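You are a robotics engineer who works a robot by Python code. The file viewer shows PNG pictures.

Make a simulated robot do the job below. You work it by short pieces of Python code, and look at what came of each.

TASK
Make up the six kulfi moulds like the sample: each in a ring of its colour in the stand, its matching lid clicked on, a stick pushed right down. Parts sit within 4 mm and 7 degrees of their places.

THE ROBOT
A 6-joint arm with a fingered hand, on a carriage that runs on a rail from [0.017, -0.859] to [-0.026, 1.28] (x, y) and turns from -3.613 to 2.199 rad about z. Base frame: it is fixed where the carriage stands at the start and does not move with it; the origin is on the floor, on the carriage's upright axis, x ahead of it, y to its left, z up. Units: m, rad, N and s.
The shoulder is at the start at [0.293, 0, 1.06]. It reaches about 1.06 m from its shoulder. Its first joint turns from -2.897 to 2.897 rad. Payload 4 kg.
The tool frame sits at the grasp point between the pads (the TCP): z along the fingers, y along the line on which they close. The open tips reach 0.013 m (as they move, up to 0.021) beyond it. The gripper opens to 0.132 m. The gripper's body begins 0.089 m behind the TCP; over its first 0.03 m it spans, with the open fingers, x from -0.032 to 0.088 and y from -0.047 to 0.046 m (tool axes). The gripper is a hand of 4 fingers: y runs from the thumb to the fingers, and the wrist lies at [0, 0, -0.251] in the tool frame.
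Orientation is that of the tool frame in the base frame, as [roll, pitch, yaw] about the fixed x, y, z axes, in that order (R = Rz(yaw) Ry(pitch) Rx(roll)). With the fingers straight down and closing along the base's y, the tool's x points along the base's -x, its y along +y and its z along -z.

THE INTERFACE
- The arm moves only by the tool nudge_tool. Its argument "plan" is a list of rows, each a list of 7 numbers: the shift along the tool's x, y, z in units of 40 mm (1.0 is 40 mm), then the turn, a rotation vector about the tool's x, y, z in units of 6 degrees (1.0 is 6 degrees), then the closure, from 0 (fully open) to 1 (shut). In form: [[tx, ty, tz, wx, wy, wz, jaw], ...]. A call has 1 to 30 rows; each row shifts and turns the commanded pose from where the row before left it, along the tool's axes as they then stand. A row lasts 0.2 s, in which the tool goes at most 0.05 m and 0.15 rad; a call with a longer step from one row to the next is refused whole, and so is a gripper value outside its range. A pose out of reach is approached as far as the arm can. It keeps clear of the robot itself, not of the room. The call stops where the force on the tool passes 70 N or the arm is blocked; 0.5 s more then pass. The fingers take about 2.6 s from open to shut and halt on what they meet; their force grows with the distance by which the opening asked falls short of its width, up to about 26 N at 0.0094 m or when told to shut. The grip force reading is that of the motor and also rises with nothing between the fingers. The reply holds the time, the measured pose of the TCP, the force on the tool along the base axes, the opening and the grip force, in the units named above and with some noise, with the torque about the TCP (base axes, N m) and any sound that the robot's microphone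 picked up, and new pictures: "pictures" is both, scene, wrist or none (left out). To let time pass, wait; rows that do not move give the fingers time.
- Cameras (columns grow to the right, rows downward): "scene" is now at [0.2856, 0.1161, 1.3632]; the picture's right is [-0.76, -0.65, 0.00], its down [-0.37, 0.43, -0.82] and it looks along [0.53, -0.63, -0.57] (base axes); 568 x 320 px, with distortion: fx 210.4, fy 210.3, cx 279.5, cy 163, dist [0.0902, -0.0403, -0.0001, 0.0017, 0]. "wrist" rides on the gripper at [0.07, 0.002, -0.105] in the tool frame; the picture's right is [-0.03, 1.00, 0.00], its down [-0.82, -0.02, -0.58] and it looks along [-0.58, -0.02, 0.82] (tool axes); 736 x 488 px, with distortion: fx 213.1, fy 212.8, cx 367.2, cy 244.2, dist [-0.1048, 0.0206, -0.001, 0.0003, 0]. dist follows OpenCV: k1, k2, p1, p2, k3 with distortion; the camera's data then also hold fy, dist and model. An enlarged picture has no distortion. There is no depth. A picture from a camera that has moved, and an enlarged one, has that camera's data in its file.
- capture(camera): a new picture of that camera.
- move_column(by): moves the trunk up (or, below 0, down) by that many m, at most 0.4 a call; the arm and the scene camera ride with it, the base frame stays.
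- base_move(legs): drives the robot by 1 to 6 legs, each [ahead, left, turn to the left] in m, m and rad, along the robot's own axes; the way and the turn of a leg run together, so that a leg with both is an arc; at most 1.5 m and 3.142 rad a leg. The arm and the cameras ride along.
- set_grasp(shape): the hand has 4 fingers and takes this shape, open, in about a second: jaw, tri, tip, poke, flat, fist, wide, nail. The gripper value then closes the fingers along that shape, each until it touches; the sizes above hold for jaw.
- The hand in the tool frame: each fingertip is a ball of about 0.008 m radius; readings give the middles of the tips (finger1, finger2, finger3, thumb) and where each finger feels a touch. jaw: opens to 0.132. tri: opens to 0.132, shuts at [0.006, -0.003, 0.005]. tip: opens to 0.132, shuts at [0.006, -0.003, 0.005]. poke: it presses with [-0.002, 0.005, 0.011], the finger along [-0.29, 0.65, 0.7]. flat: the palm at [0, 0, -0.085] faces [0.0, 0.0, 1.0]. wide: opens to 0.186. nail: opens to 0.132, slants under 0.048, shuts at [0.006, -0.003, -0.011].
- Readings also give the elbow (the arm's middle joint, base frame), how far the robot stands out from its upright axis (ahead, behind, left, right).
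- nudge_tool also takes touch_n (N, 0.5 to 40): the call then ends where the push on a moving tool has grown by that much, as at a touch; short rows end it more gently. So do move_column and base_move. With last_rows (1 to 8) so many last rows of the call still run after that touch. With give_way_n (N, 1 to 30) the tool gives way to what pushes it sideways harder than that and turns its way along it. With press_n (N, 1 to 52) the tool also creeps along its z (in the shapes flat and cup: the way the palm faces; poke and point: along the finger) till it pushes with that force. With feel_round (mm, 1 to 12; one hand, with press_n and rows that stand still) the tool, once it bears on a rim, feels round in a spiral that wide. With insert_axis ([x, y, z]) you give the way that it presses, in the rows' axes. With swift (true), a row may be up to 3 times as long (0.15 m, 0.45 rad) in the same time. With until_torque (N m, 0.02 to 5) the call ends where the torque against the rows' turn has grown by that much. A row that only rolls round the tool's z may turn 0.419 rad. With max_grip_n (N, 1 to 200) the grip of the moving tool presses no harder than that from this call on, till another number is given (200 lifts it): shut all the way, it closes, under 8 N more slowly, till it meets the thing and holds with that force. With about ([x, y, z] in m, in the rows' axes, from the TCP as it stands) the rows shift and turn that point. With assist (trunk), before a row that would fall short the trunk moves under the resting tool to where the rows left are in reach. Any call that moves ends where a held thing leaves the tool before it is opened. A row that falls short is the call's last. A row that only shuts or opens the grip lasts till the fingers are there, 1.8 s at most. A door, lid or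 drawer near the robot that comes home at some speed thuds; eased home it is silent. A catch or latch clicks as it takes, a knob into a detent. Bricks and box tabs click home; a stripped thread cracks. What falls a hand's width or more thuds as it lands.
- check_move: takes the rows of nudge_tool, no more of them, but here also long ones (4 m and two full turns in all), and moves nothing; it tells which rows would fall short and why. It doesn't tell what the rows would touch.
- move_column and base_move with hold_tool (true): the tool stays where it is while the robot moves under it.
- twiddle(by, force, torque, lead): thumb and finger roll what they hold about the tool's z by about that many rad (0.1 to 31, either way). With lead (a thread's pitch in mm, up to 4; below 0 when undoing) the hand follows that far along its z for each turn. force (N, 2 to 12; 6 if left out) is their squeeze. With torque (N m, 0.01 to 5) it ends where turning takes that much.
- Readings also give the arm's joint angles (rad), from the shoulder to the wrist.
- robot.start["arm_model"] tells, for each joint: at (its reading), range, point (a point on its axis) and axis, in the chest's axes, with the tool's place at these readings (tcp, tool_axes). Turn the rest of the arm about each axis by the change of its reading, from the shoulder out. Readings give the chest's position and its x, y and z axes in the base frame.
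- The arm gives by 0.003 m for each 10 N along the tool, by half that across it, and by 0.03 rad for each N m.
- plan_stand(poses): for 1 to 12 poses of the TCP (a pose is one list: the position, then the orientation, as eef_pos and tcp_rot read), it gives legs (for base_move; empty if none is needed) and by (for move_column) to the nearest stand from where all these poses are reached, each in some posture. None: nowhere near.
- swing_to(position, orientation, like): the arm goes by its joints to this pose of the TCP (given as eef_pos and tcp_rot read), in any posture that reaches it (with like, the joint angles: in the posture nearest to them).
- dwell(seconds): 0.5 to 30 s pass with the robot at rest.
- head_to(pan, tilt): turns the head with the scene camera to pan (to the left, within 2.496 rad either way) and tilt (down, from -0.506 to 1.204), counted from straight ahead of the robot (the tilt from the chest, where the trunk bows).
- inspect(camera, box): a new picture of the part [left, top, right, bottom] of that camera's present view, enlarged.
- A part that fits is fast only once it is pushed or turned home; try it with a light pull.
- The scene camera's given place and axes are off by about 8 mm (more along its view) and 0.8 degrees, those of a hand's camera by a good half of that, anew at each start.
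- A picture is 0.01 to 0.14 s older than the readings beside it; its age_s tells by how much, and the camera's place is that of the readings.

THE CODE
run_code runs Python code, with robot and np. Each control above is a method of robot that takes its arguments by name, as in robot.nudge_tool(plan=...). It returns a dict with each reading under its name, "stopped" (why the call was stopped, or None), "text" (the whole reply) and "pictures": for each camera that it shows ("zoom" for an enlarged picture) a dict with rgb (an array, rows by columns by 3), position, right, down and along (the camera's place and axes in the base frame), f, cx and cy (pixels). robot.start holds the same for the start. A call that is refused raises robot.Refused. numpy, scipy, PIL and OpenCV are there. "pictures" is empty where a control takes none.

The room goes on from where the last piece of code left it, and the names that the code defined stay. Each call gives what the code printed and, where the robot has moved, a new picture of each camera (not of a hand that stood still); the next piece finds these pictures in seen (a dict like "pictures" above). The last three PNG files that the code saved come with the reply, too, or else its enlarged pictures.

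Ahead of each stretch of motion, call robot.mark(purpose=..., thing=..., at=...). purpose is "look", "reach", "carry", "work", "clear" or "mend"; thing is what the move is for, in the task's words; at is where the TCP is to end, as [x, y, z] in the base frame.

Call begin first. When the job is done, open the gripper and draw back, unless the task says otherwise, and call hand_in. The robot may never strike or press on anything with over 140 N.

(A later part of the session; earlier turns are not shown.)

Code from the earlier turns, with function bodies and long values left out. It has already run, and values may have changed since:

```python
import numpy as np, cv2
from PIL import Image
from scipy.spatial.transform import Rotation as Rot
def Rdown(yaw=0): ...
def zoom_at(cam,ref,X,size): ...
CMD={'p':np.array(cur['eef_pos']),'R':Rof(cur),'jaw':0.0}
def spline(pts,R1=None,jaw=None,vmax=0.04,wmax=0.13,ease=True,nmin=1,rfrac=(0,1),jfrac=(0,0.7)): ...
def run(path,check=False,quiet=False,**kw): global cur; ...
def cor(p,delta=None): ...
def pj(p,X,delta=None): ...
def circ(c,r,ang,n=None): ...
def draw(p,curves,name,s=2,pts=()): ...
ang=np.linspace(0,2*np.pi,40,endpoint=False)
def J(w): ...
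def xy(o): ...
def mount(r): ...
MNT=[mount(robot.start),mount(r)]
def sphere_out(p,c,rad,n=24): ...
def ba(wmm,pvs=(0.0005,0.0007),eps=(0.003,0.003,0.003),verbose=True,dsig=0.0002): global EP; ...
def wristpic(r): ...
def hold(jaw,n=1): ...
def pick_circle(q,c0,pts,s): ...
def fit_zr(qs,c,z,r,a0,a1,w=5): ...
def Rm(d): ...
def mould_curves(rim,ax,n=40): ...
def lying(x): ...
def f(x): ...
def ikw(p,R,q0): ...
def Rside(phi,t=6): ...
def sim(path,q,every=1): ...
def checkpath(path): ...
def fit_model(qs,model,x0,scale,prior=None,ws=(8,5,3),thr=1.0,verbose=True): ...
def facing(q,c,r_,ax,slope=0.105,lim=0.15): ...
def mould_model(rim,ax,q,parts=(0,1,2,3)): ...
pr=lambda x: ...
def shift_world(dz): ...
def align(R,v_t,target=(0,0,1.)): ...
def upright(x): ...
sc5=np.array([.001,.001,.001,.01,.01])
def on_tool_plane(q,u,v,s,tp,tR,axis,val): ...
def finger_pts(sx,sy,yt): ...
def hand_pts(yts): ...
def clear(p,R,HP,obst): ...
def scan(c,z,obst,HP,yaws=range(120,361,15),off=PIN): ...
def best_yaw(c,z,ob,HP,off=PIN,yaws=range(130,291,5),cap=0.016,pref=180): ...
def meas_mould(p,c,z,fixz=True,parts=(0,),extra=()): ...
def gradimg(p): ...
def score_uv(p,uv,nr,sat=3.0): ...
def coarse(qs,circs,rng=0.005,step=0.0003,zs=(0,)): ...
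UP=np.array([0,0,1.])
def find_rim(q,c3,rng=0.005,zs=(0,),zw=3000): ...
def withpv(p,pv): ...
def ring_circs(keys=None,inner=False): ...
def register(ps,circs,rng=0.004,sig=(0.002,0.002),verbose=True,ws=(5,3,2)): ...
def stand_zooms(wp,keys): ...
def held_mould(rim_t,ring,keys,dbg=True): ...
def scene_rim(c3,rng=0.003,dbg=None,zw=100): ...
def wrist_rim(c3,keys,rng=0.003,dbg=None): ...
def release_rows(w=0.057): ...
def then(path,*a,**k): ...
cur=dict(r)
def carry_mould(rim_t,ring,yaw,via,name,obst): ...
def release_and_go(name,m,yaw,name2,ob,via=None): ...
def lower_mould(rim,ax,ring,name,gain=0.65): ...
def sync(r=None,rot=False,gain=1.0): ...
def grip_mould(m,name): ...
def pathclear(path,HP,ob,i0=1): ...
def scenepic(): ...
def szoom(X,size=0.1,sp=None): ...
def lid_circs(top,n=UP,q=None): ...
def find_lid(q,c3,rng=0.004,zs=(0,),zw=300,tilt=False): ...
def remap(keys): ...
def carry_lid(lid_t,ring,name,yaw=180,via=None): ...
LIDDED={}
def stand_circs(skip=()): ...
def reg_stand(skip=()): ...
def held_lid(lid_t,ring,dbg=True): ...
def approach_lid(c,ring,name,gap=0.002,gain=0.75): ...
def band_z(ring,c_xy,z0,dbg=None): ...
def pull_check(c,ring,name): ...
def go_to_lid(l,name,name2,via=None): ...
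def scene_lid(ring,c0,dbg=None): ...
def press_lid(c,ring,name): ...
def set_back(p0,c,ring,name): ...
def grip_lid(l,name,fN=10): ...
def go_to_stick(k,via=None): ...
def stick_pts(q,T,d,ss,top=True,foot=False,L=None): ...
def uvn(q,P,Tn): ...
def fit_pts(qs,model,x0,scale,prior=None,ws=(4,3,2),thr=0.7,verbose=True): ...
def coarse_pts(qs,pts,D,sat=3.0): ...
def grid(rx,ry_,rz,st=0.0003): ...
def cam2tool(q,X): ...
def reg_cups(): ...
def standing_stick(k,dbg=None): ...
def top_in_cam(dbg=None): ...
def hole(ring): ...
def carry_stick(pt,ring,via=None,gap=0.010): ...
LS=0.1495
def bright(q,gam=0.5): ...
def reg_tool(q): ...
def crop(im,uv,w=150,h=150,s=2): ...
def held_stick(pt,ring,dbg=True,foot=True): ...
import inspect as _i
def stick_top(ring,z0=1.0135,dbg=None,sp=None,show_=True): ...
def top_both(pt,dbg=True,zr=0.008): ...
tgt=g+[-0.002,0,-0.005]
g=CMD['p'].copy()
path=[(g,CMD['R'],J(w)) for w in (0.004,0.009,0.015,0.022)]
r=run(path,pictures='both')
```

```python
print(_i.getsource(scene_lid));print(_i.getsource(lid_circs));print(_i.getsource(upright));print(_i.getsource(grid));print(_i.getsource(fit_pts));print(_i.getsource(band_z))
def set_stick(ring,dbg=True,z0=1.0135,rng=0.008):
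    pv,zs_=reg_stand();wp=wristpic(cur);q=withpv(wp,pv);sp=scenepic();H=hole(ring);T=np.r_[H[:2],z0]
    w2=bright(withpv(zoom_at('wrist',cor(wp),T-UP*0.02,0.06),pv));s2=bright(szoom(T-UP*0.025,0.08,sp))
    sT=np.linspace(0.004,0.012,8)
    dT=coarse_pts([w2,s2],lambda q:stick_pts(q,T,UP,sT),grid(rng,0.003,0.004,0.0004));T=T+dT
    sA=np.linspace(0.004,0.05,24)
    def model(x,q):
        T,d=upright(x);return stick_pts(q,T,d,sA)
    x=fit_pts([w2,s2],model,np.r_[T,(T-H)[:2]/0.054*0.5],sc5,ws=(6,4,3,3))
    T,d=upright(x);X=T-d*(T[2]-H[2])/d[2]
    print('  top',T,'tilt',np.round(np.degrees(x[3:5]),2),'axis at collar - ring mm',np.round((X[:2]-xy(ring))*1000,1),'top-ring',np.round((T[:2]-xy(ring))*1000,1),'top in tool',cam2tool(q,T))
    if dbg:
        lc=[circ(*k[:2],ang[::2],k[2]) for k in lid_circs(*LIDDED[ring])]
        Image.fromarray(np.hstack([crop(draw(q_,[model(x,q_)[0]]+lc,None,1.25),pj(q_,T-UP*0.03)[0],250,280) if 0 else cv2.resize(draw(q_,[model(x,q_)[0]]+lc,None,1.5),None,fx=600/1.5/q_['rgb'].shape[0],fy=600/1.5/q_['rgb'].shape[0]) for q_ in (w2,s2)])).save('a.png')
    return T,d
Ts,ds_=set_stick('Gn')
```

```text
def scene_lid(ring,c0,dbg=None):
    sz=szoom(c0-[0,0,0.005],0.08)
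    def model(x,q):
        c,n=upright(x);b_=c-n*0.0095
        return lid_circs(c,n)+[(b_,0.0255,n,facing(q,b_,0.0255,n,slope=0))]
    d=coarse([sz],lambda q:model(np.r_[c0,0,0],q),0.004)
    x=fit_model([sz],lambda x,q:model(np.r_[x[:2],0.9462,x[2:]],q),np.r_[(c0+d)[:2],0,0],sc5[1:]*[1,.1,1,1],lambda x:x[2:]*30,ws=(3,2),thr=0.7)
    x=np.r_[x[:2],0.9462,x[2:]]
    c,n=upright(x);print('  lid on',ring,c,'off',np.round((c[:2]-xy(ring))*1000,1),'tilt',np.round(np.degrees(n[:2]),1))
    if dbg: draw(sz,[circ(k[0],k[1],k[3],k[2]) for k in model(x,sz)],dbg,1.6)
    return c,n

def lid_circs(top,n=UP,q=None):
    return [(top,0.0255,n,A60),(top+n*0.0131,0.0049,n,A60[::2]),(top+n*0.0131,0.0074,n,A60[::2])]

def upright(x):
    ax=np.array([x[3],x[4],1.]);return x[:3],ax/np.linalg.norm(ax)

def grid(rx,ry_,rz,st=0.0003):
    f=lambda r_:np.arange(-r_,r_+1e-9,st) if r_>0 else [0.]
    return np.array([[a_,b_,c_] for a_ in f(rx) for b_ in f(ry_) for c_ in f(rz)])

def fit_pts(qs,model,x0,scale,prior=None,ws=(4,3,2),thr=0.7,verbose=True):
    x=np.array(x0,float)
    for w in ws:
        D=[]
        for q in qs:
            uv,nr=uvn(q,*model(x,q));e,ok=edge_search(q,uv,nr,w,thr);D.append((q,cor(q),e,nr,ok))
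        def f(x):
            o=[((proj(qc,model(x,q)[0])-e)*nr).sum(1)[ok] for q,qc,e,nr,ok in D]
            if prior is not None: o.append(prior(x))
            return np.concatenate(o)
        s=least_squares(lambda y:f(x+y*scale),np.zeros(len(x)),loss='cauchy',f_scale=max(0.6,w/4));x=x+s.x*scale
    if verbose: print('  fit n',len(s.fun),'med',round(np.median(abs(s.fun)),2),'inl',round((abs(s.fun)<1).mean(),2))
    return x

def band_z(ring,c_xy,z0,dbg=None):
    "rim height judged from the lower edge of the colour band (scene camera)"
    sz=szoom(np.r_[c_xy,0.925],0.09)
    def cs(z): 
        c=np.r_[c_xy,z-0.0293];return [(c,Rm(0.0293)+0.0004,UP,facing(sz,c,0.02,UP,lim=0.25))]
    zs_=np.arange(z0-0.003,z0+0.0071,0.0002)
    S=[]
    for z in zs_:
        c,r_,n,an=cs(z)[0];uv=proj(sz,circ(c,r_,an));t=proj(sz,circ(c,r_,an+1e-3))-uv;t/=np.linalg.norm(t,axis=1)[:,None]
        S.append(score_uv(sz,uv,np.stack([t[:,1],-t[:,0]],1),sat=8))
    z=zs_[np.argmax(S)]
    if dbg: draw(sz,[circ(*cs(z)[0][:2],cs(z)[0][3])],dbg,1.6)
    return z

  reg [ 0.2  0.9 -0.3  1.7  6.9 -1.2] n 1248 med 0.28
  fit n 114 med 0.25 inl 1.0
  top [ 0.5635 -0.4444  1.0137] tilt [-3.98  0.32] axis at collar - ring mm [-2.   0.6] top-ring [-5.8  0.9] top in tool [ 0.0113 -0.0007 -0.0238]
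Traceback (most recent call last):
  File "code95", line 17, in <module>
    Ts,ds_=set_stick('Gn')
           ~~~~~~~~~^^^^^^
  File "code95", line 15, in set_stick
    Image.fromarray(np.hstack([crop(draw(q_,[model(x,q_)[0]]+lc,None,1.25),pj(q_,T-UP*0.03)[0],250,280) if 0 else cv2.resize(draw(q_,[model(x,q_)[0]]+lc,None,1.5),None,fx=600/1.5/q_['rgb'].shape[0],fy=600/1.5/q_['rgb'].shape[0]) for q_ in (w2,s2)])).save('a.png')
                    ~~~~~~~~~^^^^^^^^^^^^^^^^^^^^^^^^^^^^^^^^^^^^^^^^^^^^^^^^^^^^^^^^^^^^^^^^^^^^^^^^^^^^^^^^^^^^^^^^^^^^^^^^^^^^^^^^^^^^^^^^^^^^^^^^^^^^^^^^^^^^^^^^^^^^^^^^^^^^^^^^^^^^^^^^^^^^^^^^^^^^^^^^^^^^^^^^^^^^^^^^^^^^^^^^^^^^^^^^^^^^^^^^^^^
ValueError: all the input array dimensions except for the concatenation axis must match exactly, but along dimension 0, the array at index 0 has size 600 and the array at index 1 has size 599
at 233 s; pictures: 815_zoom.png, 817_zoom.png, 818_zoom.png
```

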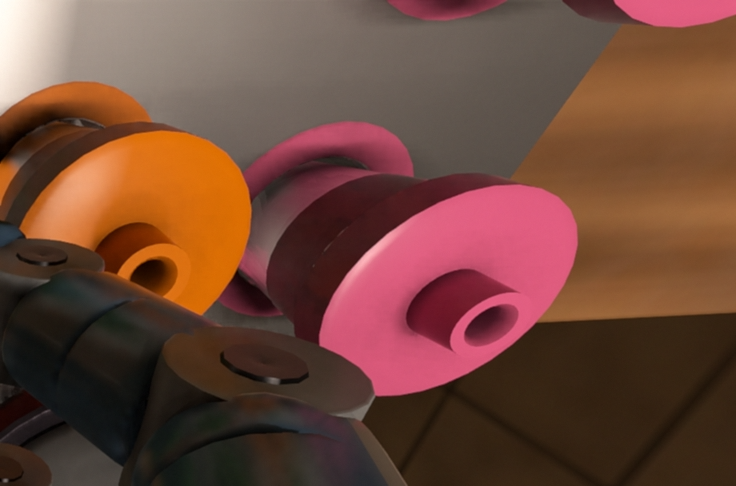

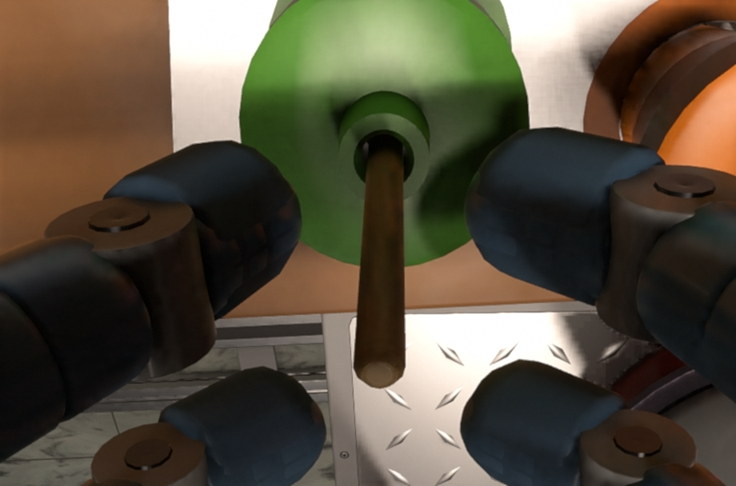

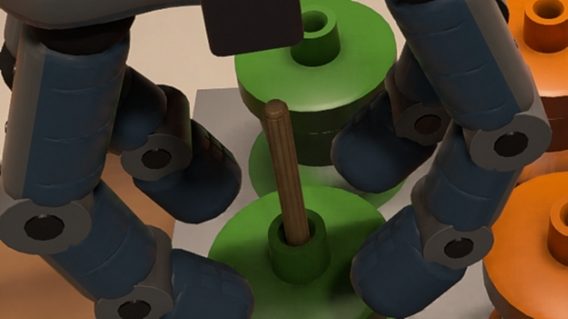

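```python
def lid_both(ring,dbg=True):
    pv,zs_=reg_stand();wp=wristpic(cur);sp=scenepic();c0=LIDDED[ring][0]
    wz=bright(withpv(zoom_at('wrist',cor(wp),c0,0.07),pv));sz=bright(szoom(c0-[0,0,0.005],0.08,sp))
    def model(x,q):
        c,n=upright(x);b_=c-n*0.0095
        return lid_circs(c,n)+([(b_,0.0255,n,facing(q,b_,0.0255,n,slope=0))] if q is sz else [])
    d=coarse([wz,sz],lambda q:model(np.r_[c0,0,0],q),0.004)
    x=fit_model([wz,sz],model,np.r_[c0+d,0,0],sc5,lambda x:x[3:]*5,ws=(5,3,2),thr=0.7)
    c,n=upright(x);print('  lid on',ring,c,'off',np.round((c[:2]-xy(ring))*1000,1),'tilt',np.round(np.degrees(n[:2]),1))
    if dbg: Image.fromarray(np.hstack([cv2.resize(draw(q,[circ(k[0],k[1],k[3],k[2]) for k in model(x,q)],None,1.6),(int(600*q['rgb'].shape[1]/q['rgb'].shape[0]),600)) for q in (wz,sz)])).save('a.png')
    return c,n
c_,n_=lid_both('Gn');print(LIDDED['Gn'])
```

```text
  reg [ 0.1  0.9 -0.3  1.8  6.7 -1.2] n 1247 med 0.26
  fit n 199 med 0.36 inl 0.84
  lid on Gn [ 0.5696 -0.4446  0.9462] off [0.3 0.6] tilt [-0.1 -0.1]
(array([ 0.5697, -0.4445,  0.9462]), array([-0.0045,  0.0007,  1.    ]))
at 233 s; pictures: a.png
```

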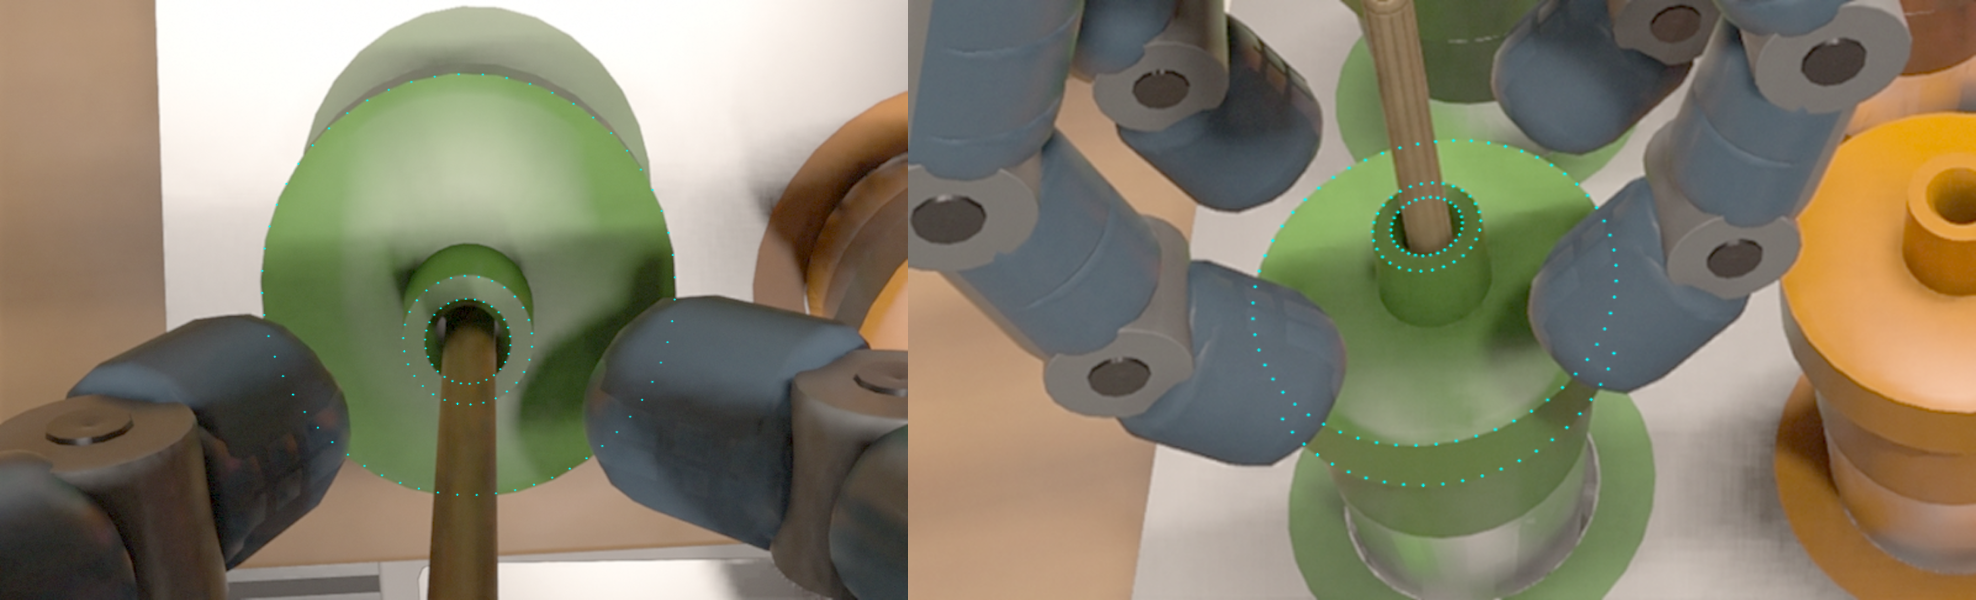

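```python
def set_stick(ring,dbg=True,z0=1.0135,rng=0.008):
    pv,zs_=reg_stand();wp=wristpic(cur);q=withpv(wp,pv);sp=scenepic();H=hole(ring);T=np.r_[H[:2],z0]
    w2=bright(withpv(zoom_at('wrist',cor(wp),T-UP*0.02,0.06),pv));s2=bright(szoom(T-UP*0.025,0.08,sp))
    sT=np.linspace(0.004,0.012,8)
    dT=coarse_pts([w2,s2],lambda q:stick_pts(q,T,UP,sT),grid(rng,0.004,0.004,0.0004));T=T+dT
    sA=np.linspace(0.004,0.05,24)
    def model(x,q):
        T,d=upright(x);return stick_pts(q,T,d,sA)
    x=fit_pts([w2,s2],model,np.r_[T,(T-H)[:2]/0.054*0.5],sc5,ws=(6,4,3,3))
    T,d=upright(x);X=T-d*(T[2]-H[2])/d[2];F=T-d*LS;pt=cam2tool(q,T-d*0.023)
    print('  top',T,'tilt',np.round(np.degrees(x[3:5]),2),'| vs lid centre mm: top',np.round((T-H)[:2]*1000,1),'collar',np.round((X-H)[:2]*1000,1),'foot',np.round((F-H)[:2]*1000,1),'| pinch pt in tool',pt)
    if dbg:
        lc=[circ(*k[:2],ang[::2],k[2]) for k in lid_circs(*LIDDED[ring])]
        Image.fromarray(np.hstack([cv2.resize(draw(q_,[model(x,q_)[0]]+lc,None,1.5),(int(500*q_['rgb'].shape[1]/q_['rgb'].shape[0]),500)) for q_ in (w2,s2)])).save('a.png')
    return T,d,pt
def align(a,b):
    v=np.cross(a,b);s=np.linalg.norm(v)
    return np.eye(3) if s<1e-9 else Rot.from_rotvec(v/s*np.arctan2(s,a@b)).as_matrix()
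Ts,ds_,pt=set_stick('Gn')
PS2=np.array([0.0191,-0.0004,0.005])
Ra=align(UP,ds_);Rn=Ra@CMD['R']
# displacement in the measured frame: present pinch point -> wanted
Pw=CMD['p']+CMD['R']@pt
tgt=Pw-Rn@PS2
print(tgt,CMD['p'])
robot.mark(purpose='mend',thing='stick',at=list(tgt))
path=spline([tgt],Rn,jaw=J(0.018),vmax=0.004,nmin=3)
r=run(path,check=True,pictures='both');MNT.append(mount(r));sync(r,rot=True)
Ts,ds_,pt=set_stick('Gn')
```

```text
reg [ 0.2  0.9 -0.3  1.8  6.8 -1.2] n 1252 med 0.28
  fit n 115 med 0.26 inl 0.99
  top [ 0.5635 -0.4444  1.0137] tilt [-3.89  0.3 ] | vs lid centre mm: top [-6.1  0.1] collar [-2.5 -0.2] foot [ 4.  -0.7] | pinch pt in tool [ 0.0129 -0.0005 -0.0008]
[ 0.5461 -0.446   0.9944] [ 0.5526 -0.4462  0.9899]
t=234.0 pos=[ 0.5463 -0.4446  0.9959] err_mm=[0.2 1.4 1.5] rot_err=[-0.18  0.2   0.02] F=[0.2, -1.0, 0.1] M=[0.0, -0.01, 0.03] w=0.0169 gf=0.1 stop=None 
   > joints allow a turn about the tool's z of: [0.698, -5.236]
  cam-implied tcp [ 0.5455 -0.4439  0.9949] vs cmd mm [-0.6  2.1  0.5] rot [-0.14  0.19  0.25]
  reg [ 0.2 -0.6 -0.7  0.8  5.  -3.1] n 1268 med 0.34
  fit n 118 med 0.44 inl 0.91
  top [ 0.5621 -0.4444  1.011 ] tilt [-8.75  0.45] | vs lid centre mm: top [-7.5  0.1] collar [ 0.4 -0.3] foot [15.1 -1.1] | pinch pt in tool [0.02   0.0003 0.0073]
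at 234 s; pictures: scene, wrist, a.png
```

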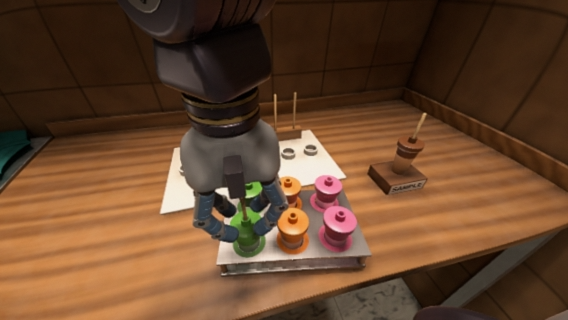

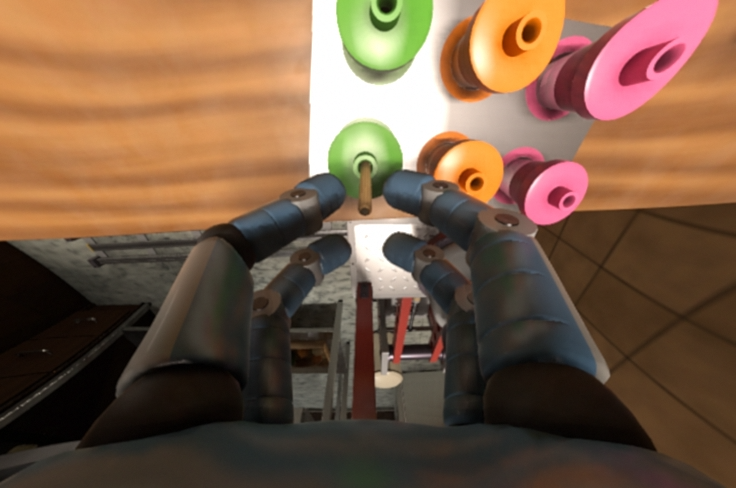

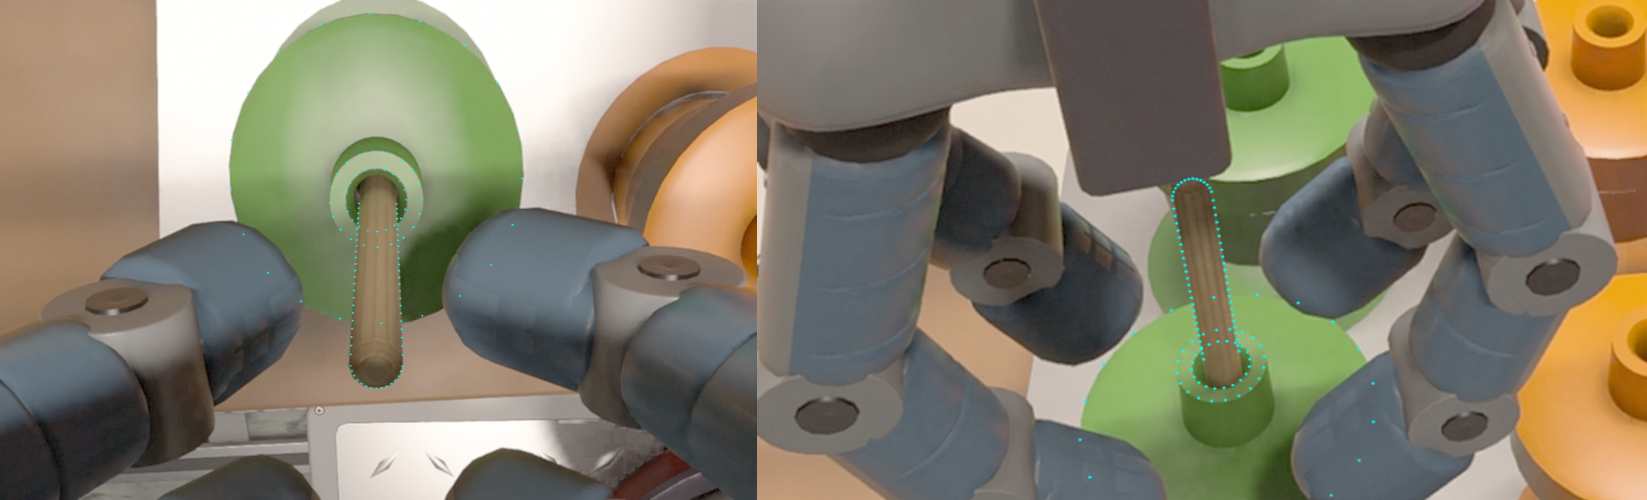

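```python
def stick_in_hand(T0,d0,dbg='a.png'):
    pv,zs_=reg_stand();wp=wristpic(cur);q=withpv(wp,pv)
    w2=bright(withpv(zoom_at('wrist',cor(wp),T0-d0*0.015,0.05),pv));sT=np.linspace(0.004,0.03,16)
    dT=coarse_pts([w2],lambda q:stick_pts(q,T0,d0,sT),grid(0.004,0.003,0,0.0003))
    x=fit_pts([w2],lambda x,q:stick_pts(q,np.r_[x,T0[2]],d0,sT),(T0+dT)[:2],np.full(2,.001),ws=(4,3,3))
    T=np.r_[x,T0[2]];P=cam2tool(q,[T,T-d0*0.023]);print('  top',T,'top, pinch pt in tool',P[0],P[1])
    if dbg: draw(w2,[stick_pts(w2,T,d0,sT)[0]],dbg,1.2)
    return T,P[1]
d0=upright(np.r_[0,0,0,np.radians([-4.2,0.2])])[1]
Ts,pt=stick_in_hand(np.array([0.5635,-0.4444,1.0137]),d0)
```

```text
reg [ 0.2 -0.6 -0.7  1.1  5.  -3.1] n 1272 med 0.34
  fit n 45 med 0.32 inl 0.89
  top [ 0.5634 -0.4445  1.0137] top, pinch pt in tool [ 0.0194  0.0003 -0.0181] [0.0196 0.0002 0.0049]
at 234 s; pictures: a.png
```

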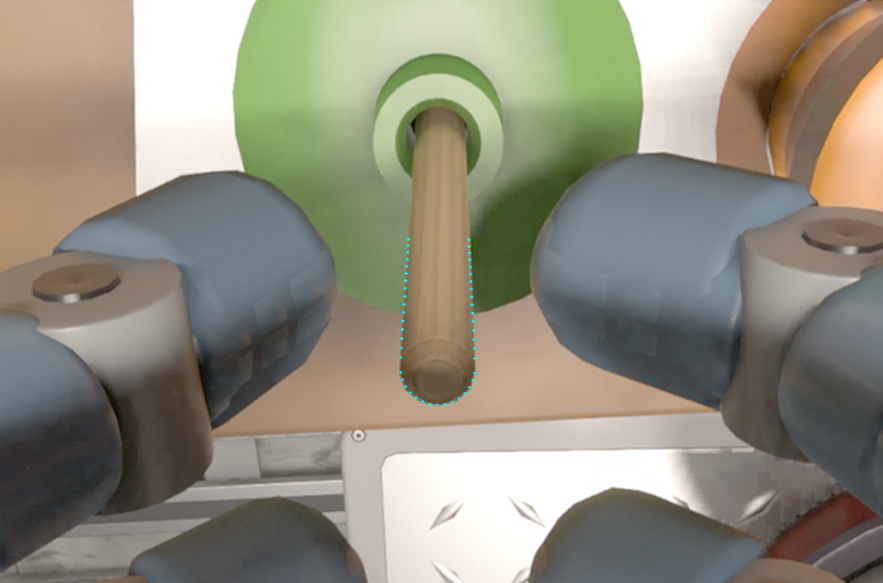

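```python
g=CMD['p'].copy();Rg=CMD['R'].copy()
robot.mark(purpose='mend',thing='stick',at=list(g))
r=run([(g,Rg,J(w)) for w in (0.012,0.007,0.003,0,0)],max_grip_n=10,pictures='both');MNT.append(mount(r));sync(r,rot=True)
Ts,pt=stick_in_hand(Ts,d0)
```

```text
t=235.9 pos=[ 0.5463 -0.4446  0.9959] err_mm=[ 0.8 -0.7  1. ] rot_err=[-0.14  0.15  0.08] F=[0.5, 0.0, 0.1] M=[-0.03, 0.0, 0.0] w=0.0 gf=6.7 stop=stopped in row 4: the held thing left the tool; the commanded pose is now the measured one 
   > mean force: [-0.07, -0.16, 0.03]
   > joints allow a turn about the tool's z of: [0.698, -5.236]
   > stopped in row 4: the held thing left the tool; the commanded pose is now the measured one
  cam-implied tcp [ 0.5455 -0.4439  0.995 ] vs cmd mm [-0.   0.   0.1] rot [-0.09  0.21  0.2 ]
  reg [ 0.3 -0.7 -0.7  1.3  5.3 -2.8] n 1262 med 0.35
  fit n 30 med 0.56 inl 0.7
  top [ 0.567  -0.4422  1.0137] top, pinch pt in tool [ 0.0229 -0.002  -0.0179] [ 0.0232 -0.0021  0.0051]
at 236 s; pictures: scene, wrist, a.png
```

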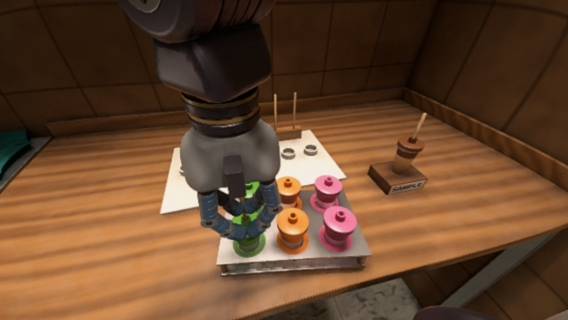

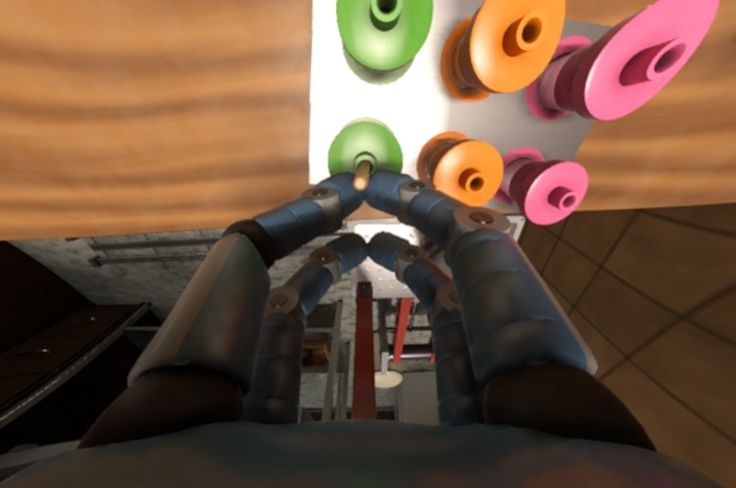

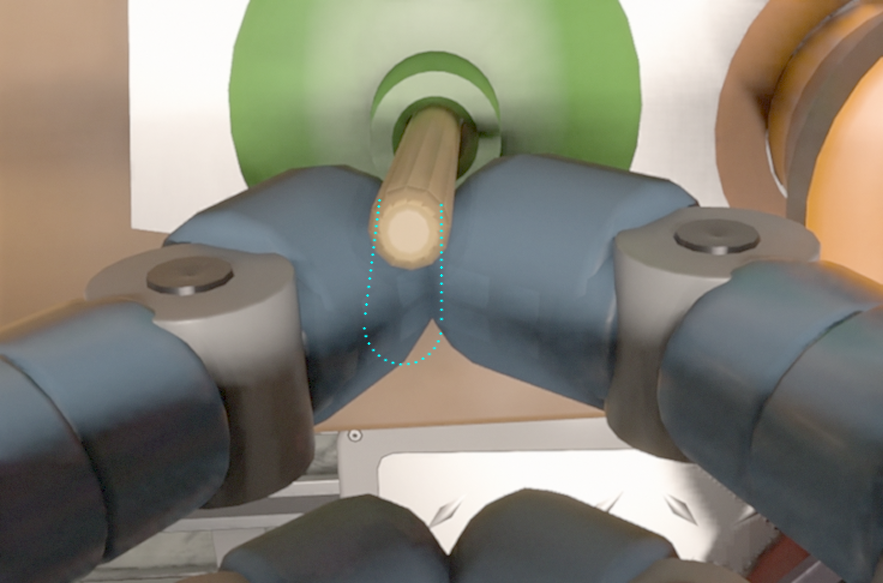

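```python
d0=upright(np.r_[0,0,0,np.radians([2,1])])[1]
Ts,pt=stick_in_hand(np.array([0.574,-0.443,1.0137]),d0)
print(Ts-hole('Gn'))
s=bright(szoom(np.r_[hole('Gn')[:2],0.99],0.08));Image.fromarray(cv2.resize(s['rgb'],None,fx=1.6,fy=1.6)).save('b.png')
```

```text
reg [ 0.3 -0.7 -0.8  1.3  5.2 -2.9] n 1279 med 0.35
  fit n 23 med 0.79 inl 0.7
  top [ 0.5749 -0.4433  1.0137] top, pinch pt in tool [ 0.0308 -0.0009 -0.0174] [ 0.0286 -0.0006  0.0055]
[0.0053 0.0012 0.0544]
at 236 s; pictures: a.png, b.png
```

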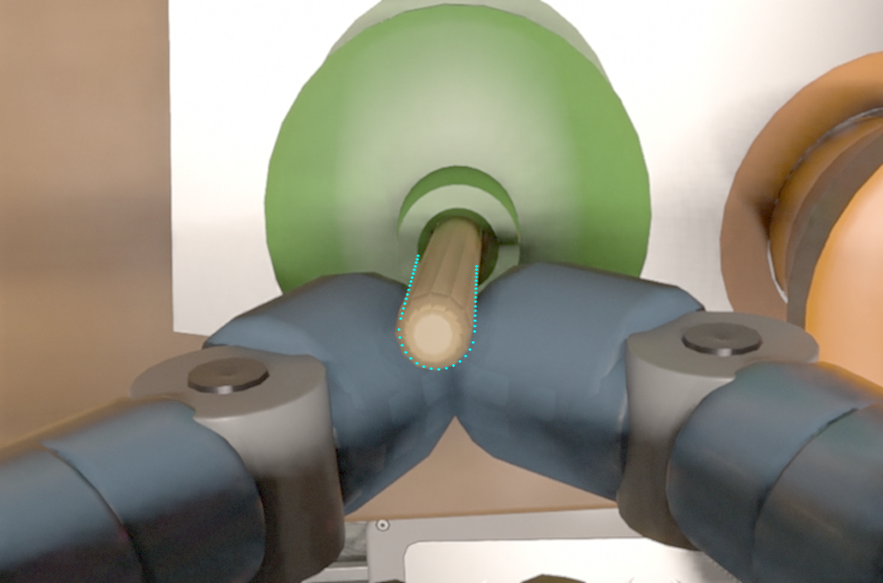

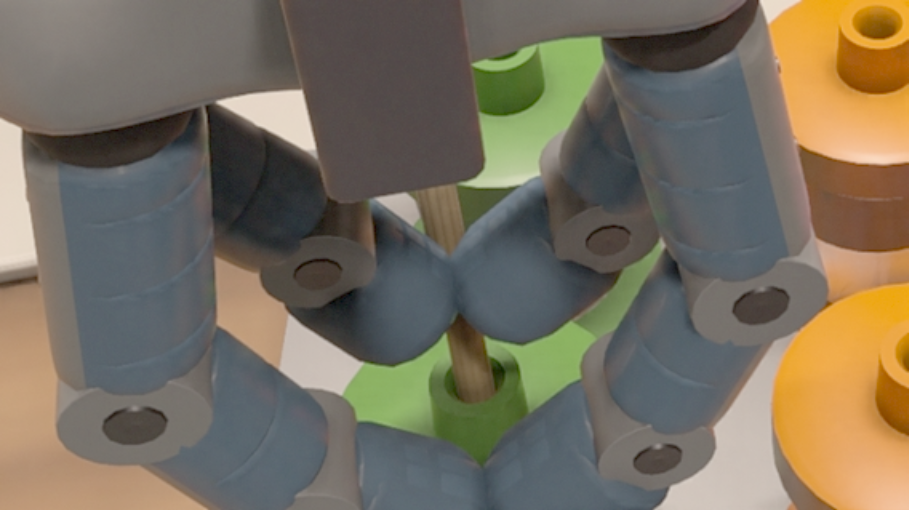

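```python
g=CMD['p'].copy()
robot.mark(purpose='clear',thing='stick',at=list(g))
path=[(g,CMD['R'],J(w)) for w in (0.004,0.009,0.014,0.019)]
r=run(path,pictures='both');MNT.append(mount(r));sync(r,rot=True)
Ts,pt=stick_in_hand(np.array([0.573,-0.443,1.0137]),d0)
print(Ts-hole('Gn'))
s=bright(szoom(np.r_[hole('Gn')[:2],0.98],0.07));Image.fromarray(cv2.resize(s['rgb'],None,fx=1.6,fy=1.6)).save('b.png')
```

```text
t=237.8 pos=[ 0.5463 -0.4446  0.9959] err_mm=[ 0.8 -0.7  0.9] rot_err=[-0.12  0.1   0.02] F=[0.5, 0.1, -1.0] M=[0.0, 0.0, 0.0] w=0.0199 gf=0.0 stop=None 
   > mean force: [0.2, -0.14, 0.09]
   > joints allow a turn about the tool's z of: [0.698, -5.236]
  cam-implied tcp [ 0.5455 -0.4439  0.995 ] vs cmd mm [ 0.  0. -0.] rot [-0.07  0.15  0.15]
  reg [ 0.3 -0.6 -0.8  0.8  5.  -3.1] n 1261 med 0.34
  fit n 30 med 0.76 inl 0.67
  top [ 0.576  -0.4434  1.0137] top, pinch pt in tool [ 0.0318 -0.0007 -0.0174] [ 0.0297 -0.0004  0.0055]
[0.0064 0.0011 0.0544]
at 238 s; pictures: scene, wrist, a.png, b.png
```

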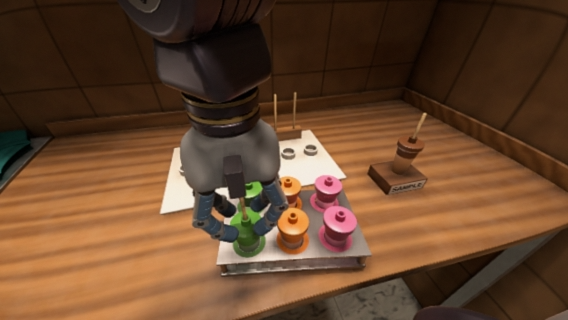

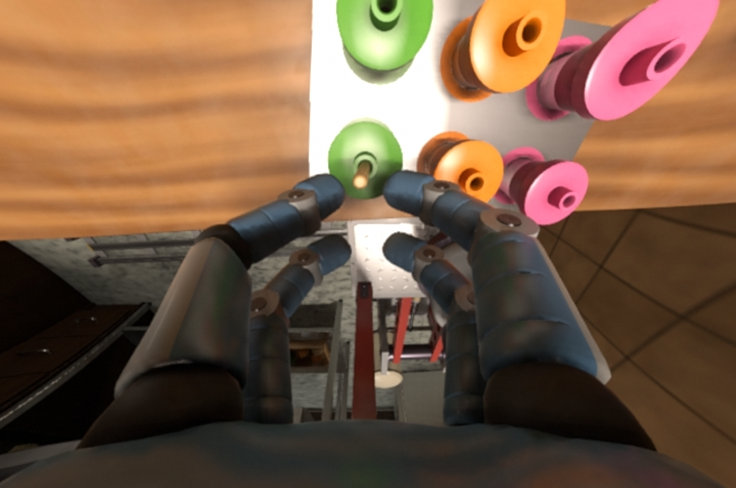

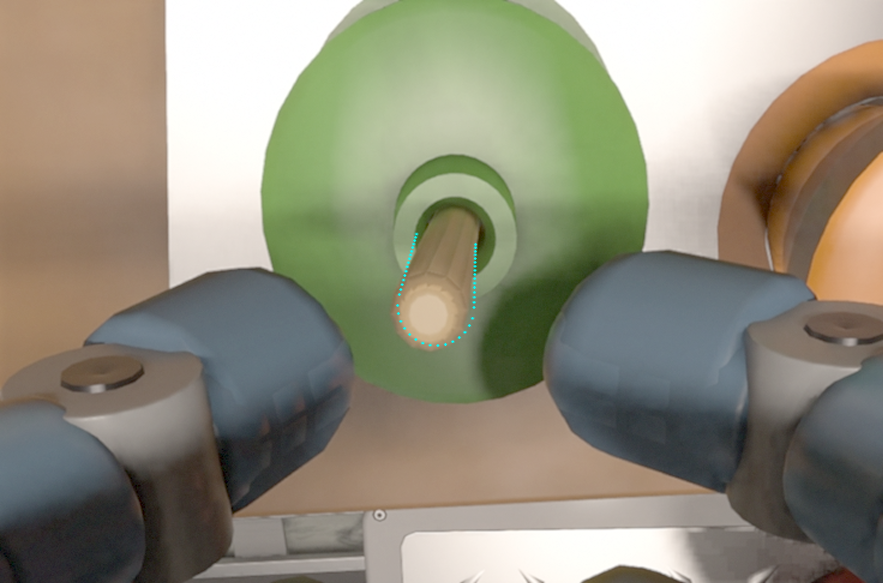

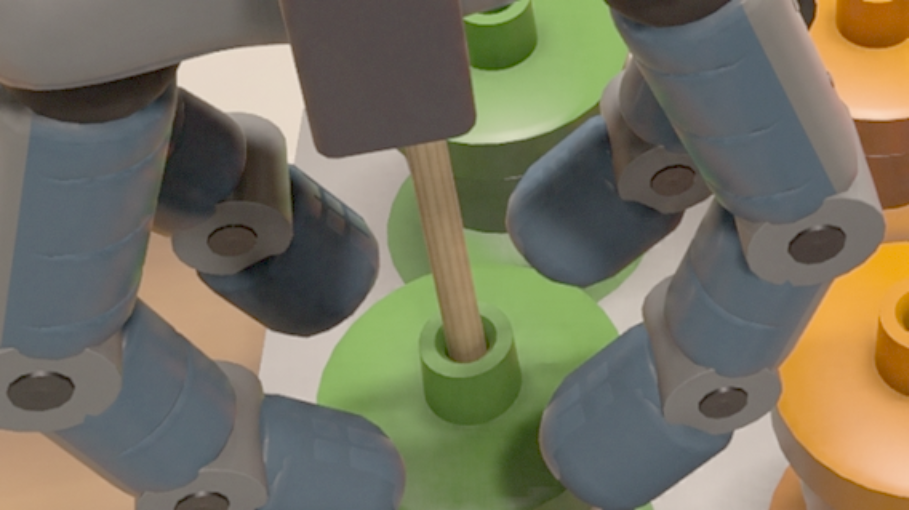

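```python
PS=np.array([0.018,-0.0006,0.005])
Ts=np.array([0.5757,-0.4431,1.0137]);d0=upright(np.r_[0,0,0,np.radians([4.2,1.0])])[1]
q=withpv(wristpic(cur),reg_stand()[0]);pt=cam2tool(q,Ts-d0*0.023);print(pt)
Rn=align(UP,d0)@Rdown(180)
Pw=CMD['p']+CMD['R']@pt
tgt=Pw-Rn@PS
print(tgt,CMD['p'])
robot.mark(purpose='mend',thing='stick',at=list(tgt))
path=spline([tgt],Rn,jaw=J(0.018),vmax=0.004,nmin=4)
r=run(path,check=True,pictures='both');MNT.append(mount(r));sync(r,rot=True)
Ts,pt=stick_in_hand(Ts,d0,'b.png')
_=set_stick('Gn')
```

```text
reg [ 0.3 -0.6 -0.8  0.8  5.  -3.1] n 1269 med 0.35
[ 0.0285 -0.0008  0.0054]
[ 0.5567 -0.4436  0.9978] [ 0.5455 -0.4439  0.995 ]
t=239.1 pos=[ 0.5571 -0.4432  0.9991] err_mm=[0.4 0.4 1.3] rot_err=[-0.07 -0.01  0.21] F=[-0.7, 0.3, -1.0] M=[0.02, 0.04, 0.02] w=0.0167 gf=0.0 stop=None 
   > joints allow a turn about the tool's z of: [0.698, -5.061]
  cam-implied tcp [ 0.5572 -0.4439  0.9983] vs cmd mm [ 0.6 -0.3  0.5] rot [ 0.12 -0.07  0.18]
  reg [-0.6  0.2 -1.5 -1.1  6.  -1.6] n 1277 med 0.27
  fit n 35 med 0.71 inl 0.69
  top [ 0.5756 -0.4431  1.0137] top, pinch pt in tool [ 0.0181 -0.0004 -0.018 ] [ 0.0182 -0.0003  0.005 ]
  reg [-0.6  0.2 -1.5 -1.2  5.9 -1.6] n 1290 med 0.28
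  fit n 114 med 0.3 inl 1.0
  top [ 0.5757 -0.4429  1.0137] tilt [6.24 1.67] | vs lid centre mm: top [6.1 1.6] collar [0.2 0. ] foot [-10.1  -2.7] | pinch pt in tool [ 0.0175 -0.0002  0.0049]
at 239 s; pictures: scene, wrist, b.png, a.png
```

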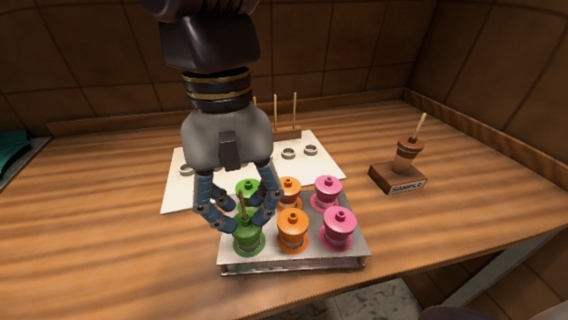

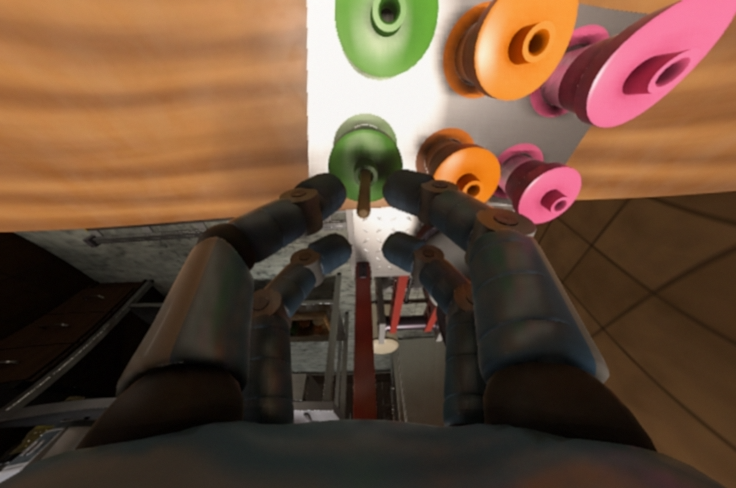

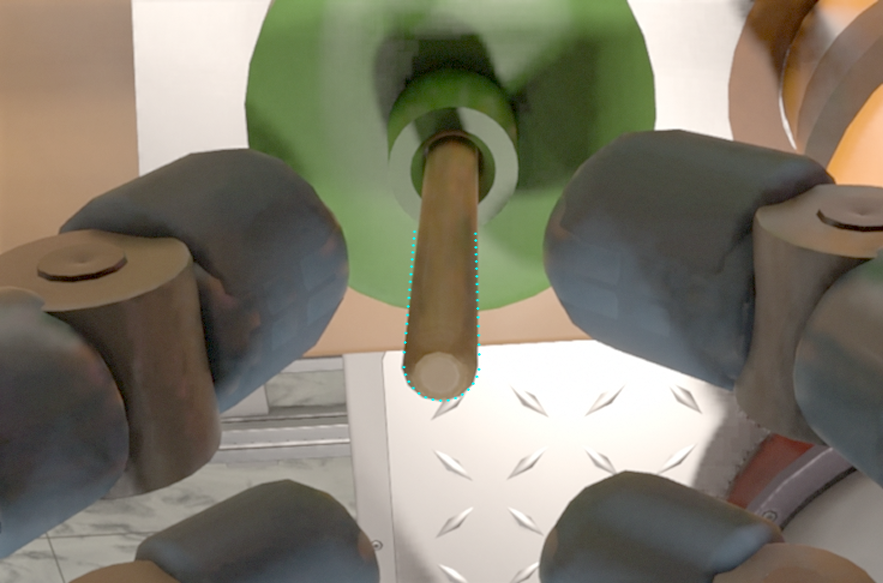

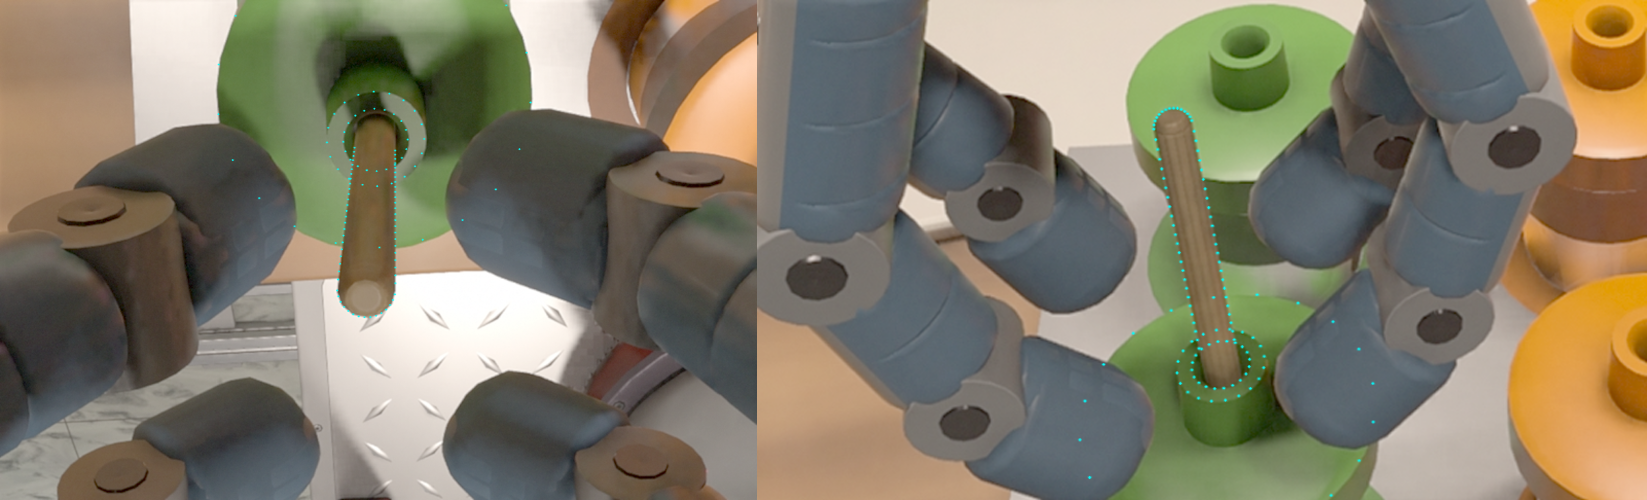

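```python
g=CMD['p'].copy();Rg=CMD['R'].copy()
robot.mark(purpose='mend',thing='stick',at=list(g))
r=run([(g,Rg,J(w)) for w in (0.012,0.008,0.005,0.003,0.003)],max_grip_n=4,pictures='both');MNT.append(mount(r));sync(r,rot=True)
print(r['fingertips'])
Ts,pt=stick_in_hand(Ts,d0)
```

```text
t=241.1 pos=[ 0.557  -0.4433  0.9989] err_mm=[-0.2  0.6  0.6] rot_err=[-0.09  0.01  0.17] F=[-0.9, -0.1, -0.8] M=[0.0, 0.03, 0.0] w=0.0051 gf=3.9 stop=None 
   > mean force: [-0.12, 0.15, -0.08]
   > touch: [[0.0175, 0.0039, 0.0044], -, -, [0.0174, -0.004, 0.0052]]
   > joints allow a turn about the tool's z of: [0.698, -5.061]
  cam-implied tcp [ 0.5571 -0.444   0.9981] vs cmd mm [-0.1 -0.1 -0.2] rot [0.11 0.02 0.13]
[[0.0178, 0.0088, 0.0041], [-0.0181, 0.0063, 0.0044], [-0.0184, -0.0073, 0.0039], [0.0178, -0.0092, 0.0054]]
  reg [-0.4 -0.  -1.8 -0.4  7.7 -1.5] n 1298 med 0.27
  fit n 40 med 0.5 inl 0.82
  top [ 0.5742 -0.4429  1.0137] top, pinch pt in tool [ 0.0167 -0.0007 -0.0183] [ 0.0169 -0.0006  0.0047]
at 241 s; pictures: scene, wrist, a.png
```

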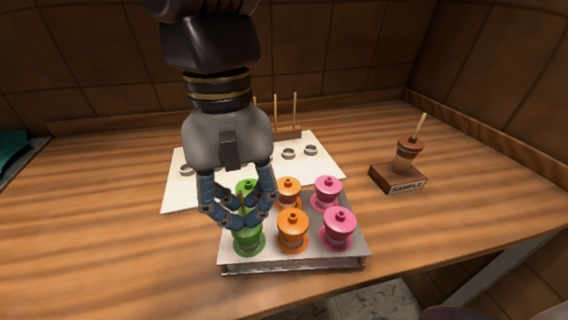

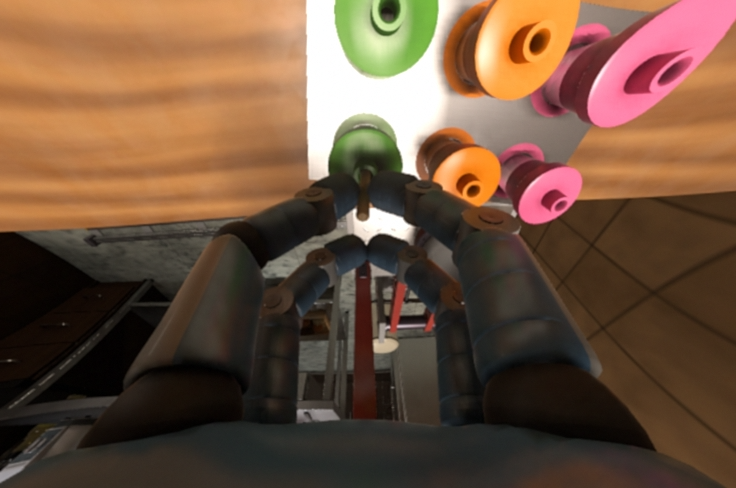

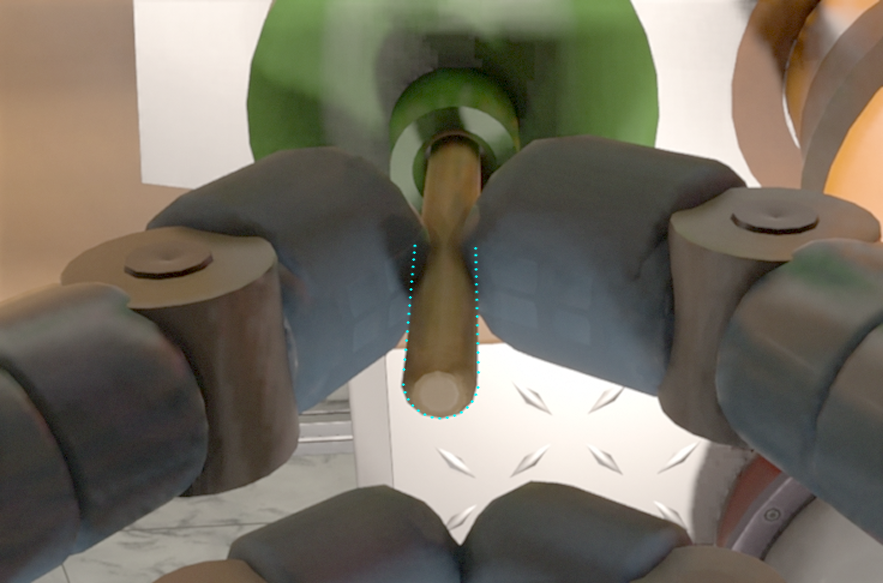

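```python
g=CMD['p'].copy();Rg=CMD['R'].copy();jw=CMD['jaw'];H=hole('Gn')
Pnow=Ts-d0*0.023;off=g+Rg@pt-Pnow   # commanded frame minus camera frame
Rn=Rdown(180);tgt=np.r_[H[:2],1.0137-0.023+0.003]+off-Rn@pt
print(off,tgt-g)
robot.mark(purpose='mend',thing='stick',at=list(tgt))
path=[(g+d0*0.002,Rg,jw)]
path=then(path,[tgt],Rn,vmax=0.0012,nmin=4)
r=run(path,check=True,pictures='both');MNT.append(mount(r));sync(r,rot=True)
Ts,ds_,pt2=set_stick('Gn',z0=1.0167)
```

```text
[ 0.0011 -0.0001  0.0014] [-0.0033 -0.0012  0.0017]
t=242.6 pos=[ 0.554  -0.4451  0.9992] err_mm=[ 0.1  0.1 -0.6] rot_err=[0.03 0.29 0.06] F=[0.1, -0.4, -0.7] M=[0.05, 0.01, 0.02] w=0.0051 gf=4.6 stop=None 
   > touch: [[0.017, 0.0026, 0.0048], -, -, [0.017, -0.003, 0.0047]]
   > joints allow a turn about the tool's z of: [0.698, -5.236]
  cam-implied tcp [ 0.553  -0.4457  0.9991] vs cmd mm [-0.9 -0.5 -0.7] rot [0.03 0.13 0.15]
  reg [ 0.5 -0.2 -1.3  0.4  8.1 -1.8] n 1282 med 0.33
  fit n 106 med 0.3 inl 0.94
  top [ 0.5698 -0.445   1.0166] tilt [1.25 0.28] | vs lid centre mm: top [ 0.2 -0.5] collar [-1.1 -0.8] foot [-3.1 -1.2] | pinch pt in tool [ 0.0166 -0.0007  0.0045]
at 243 s; pictures: scene, wrist, a.png
```

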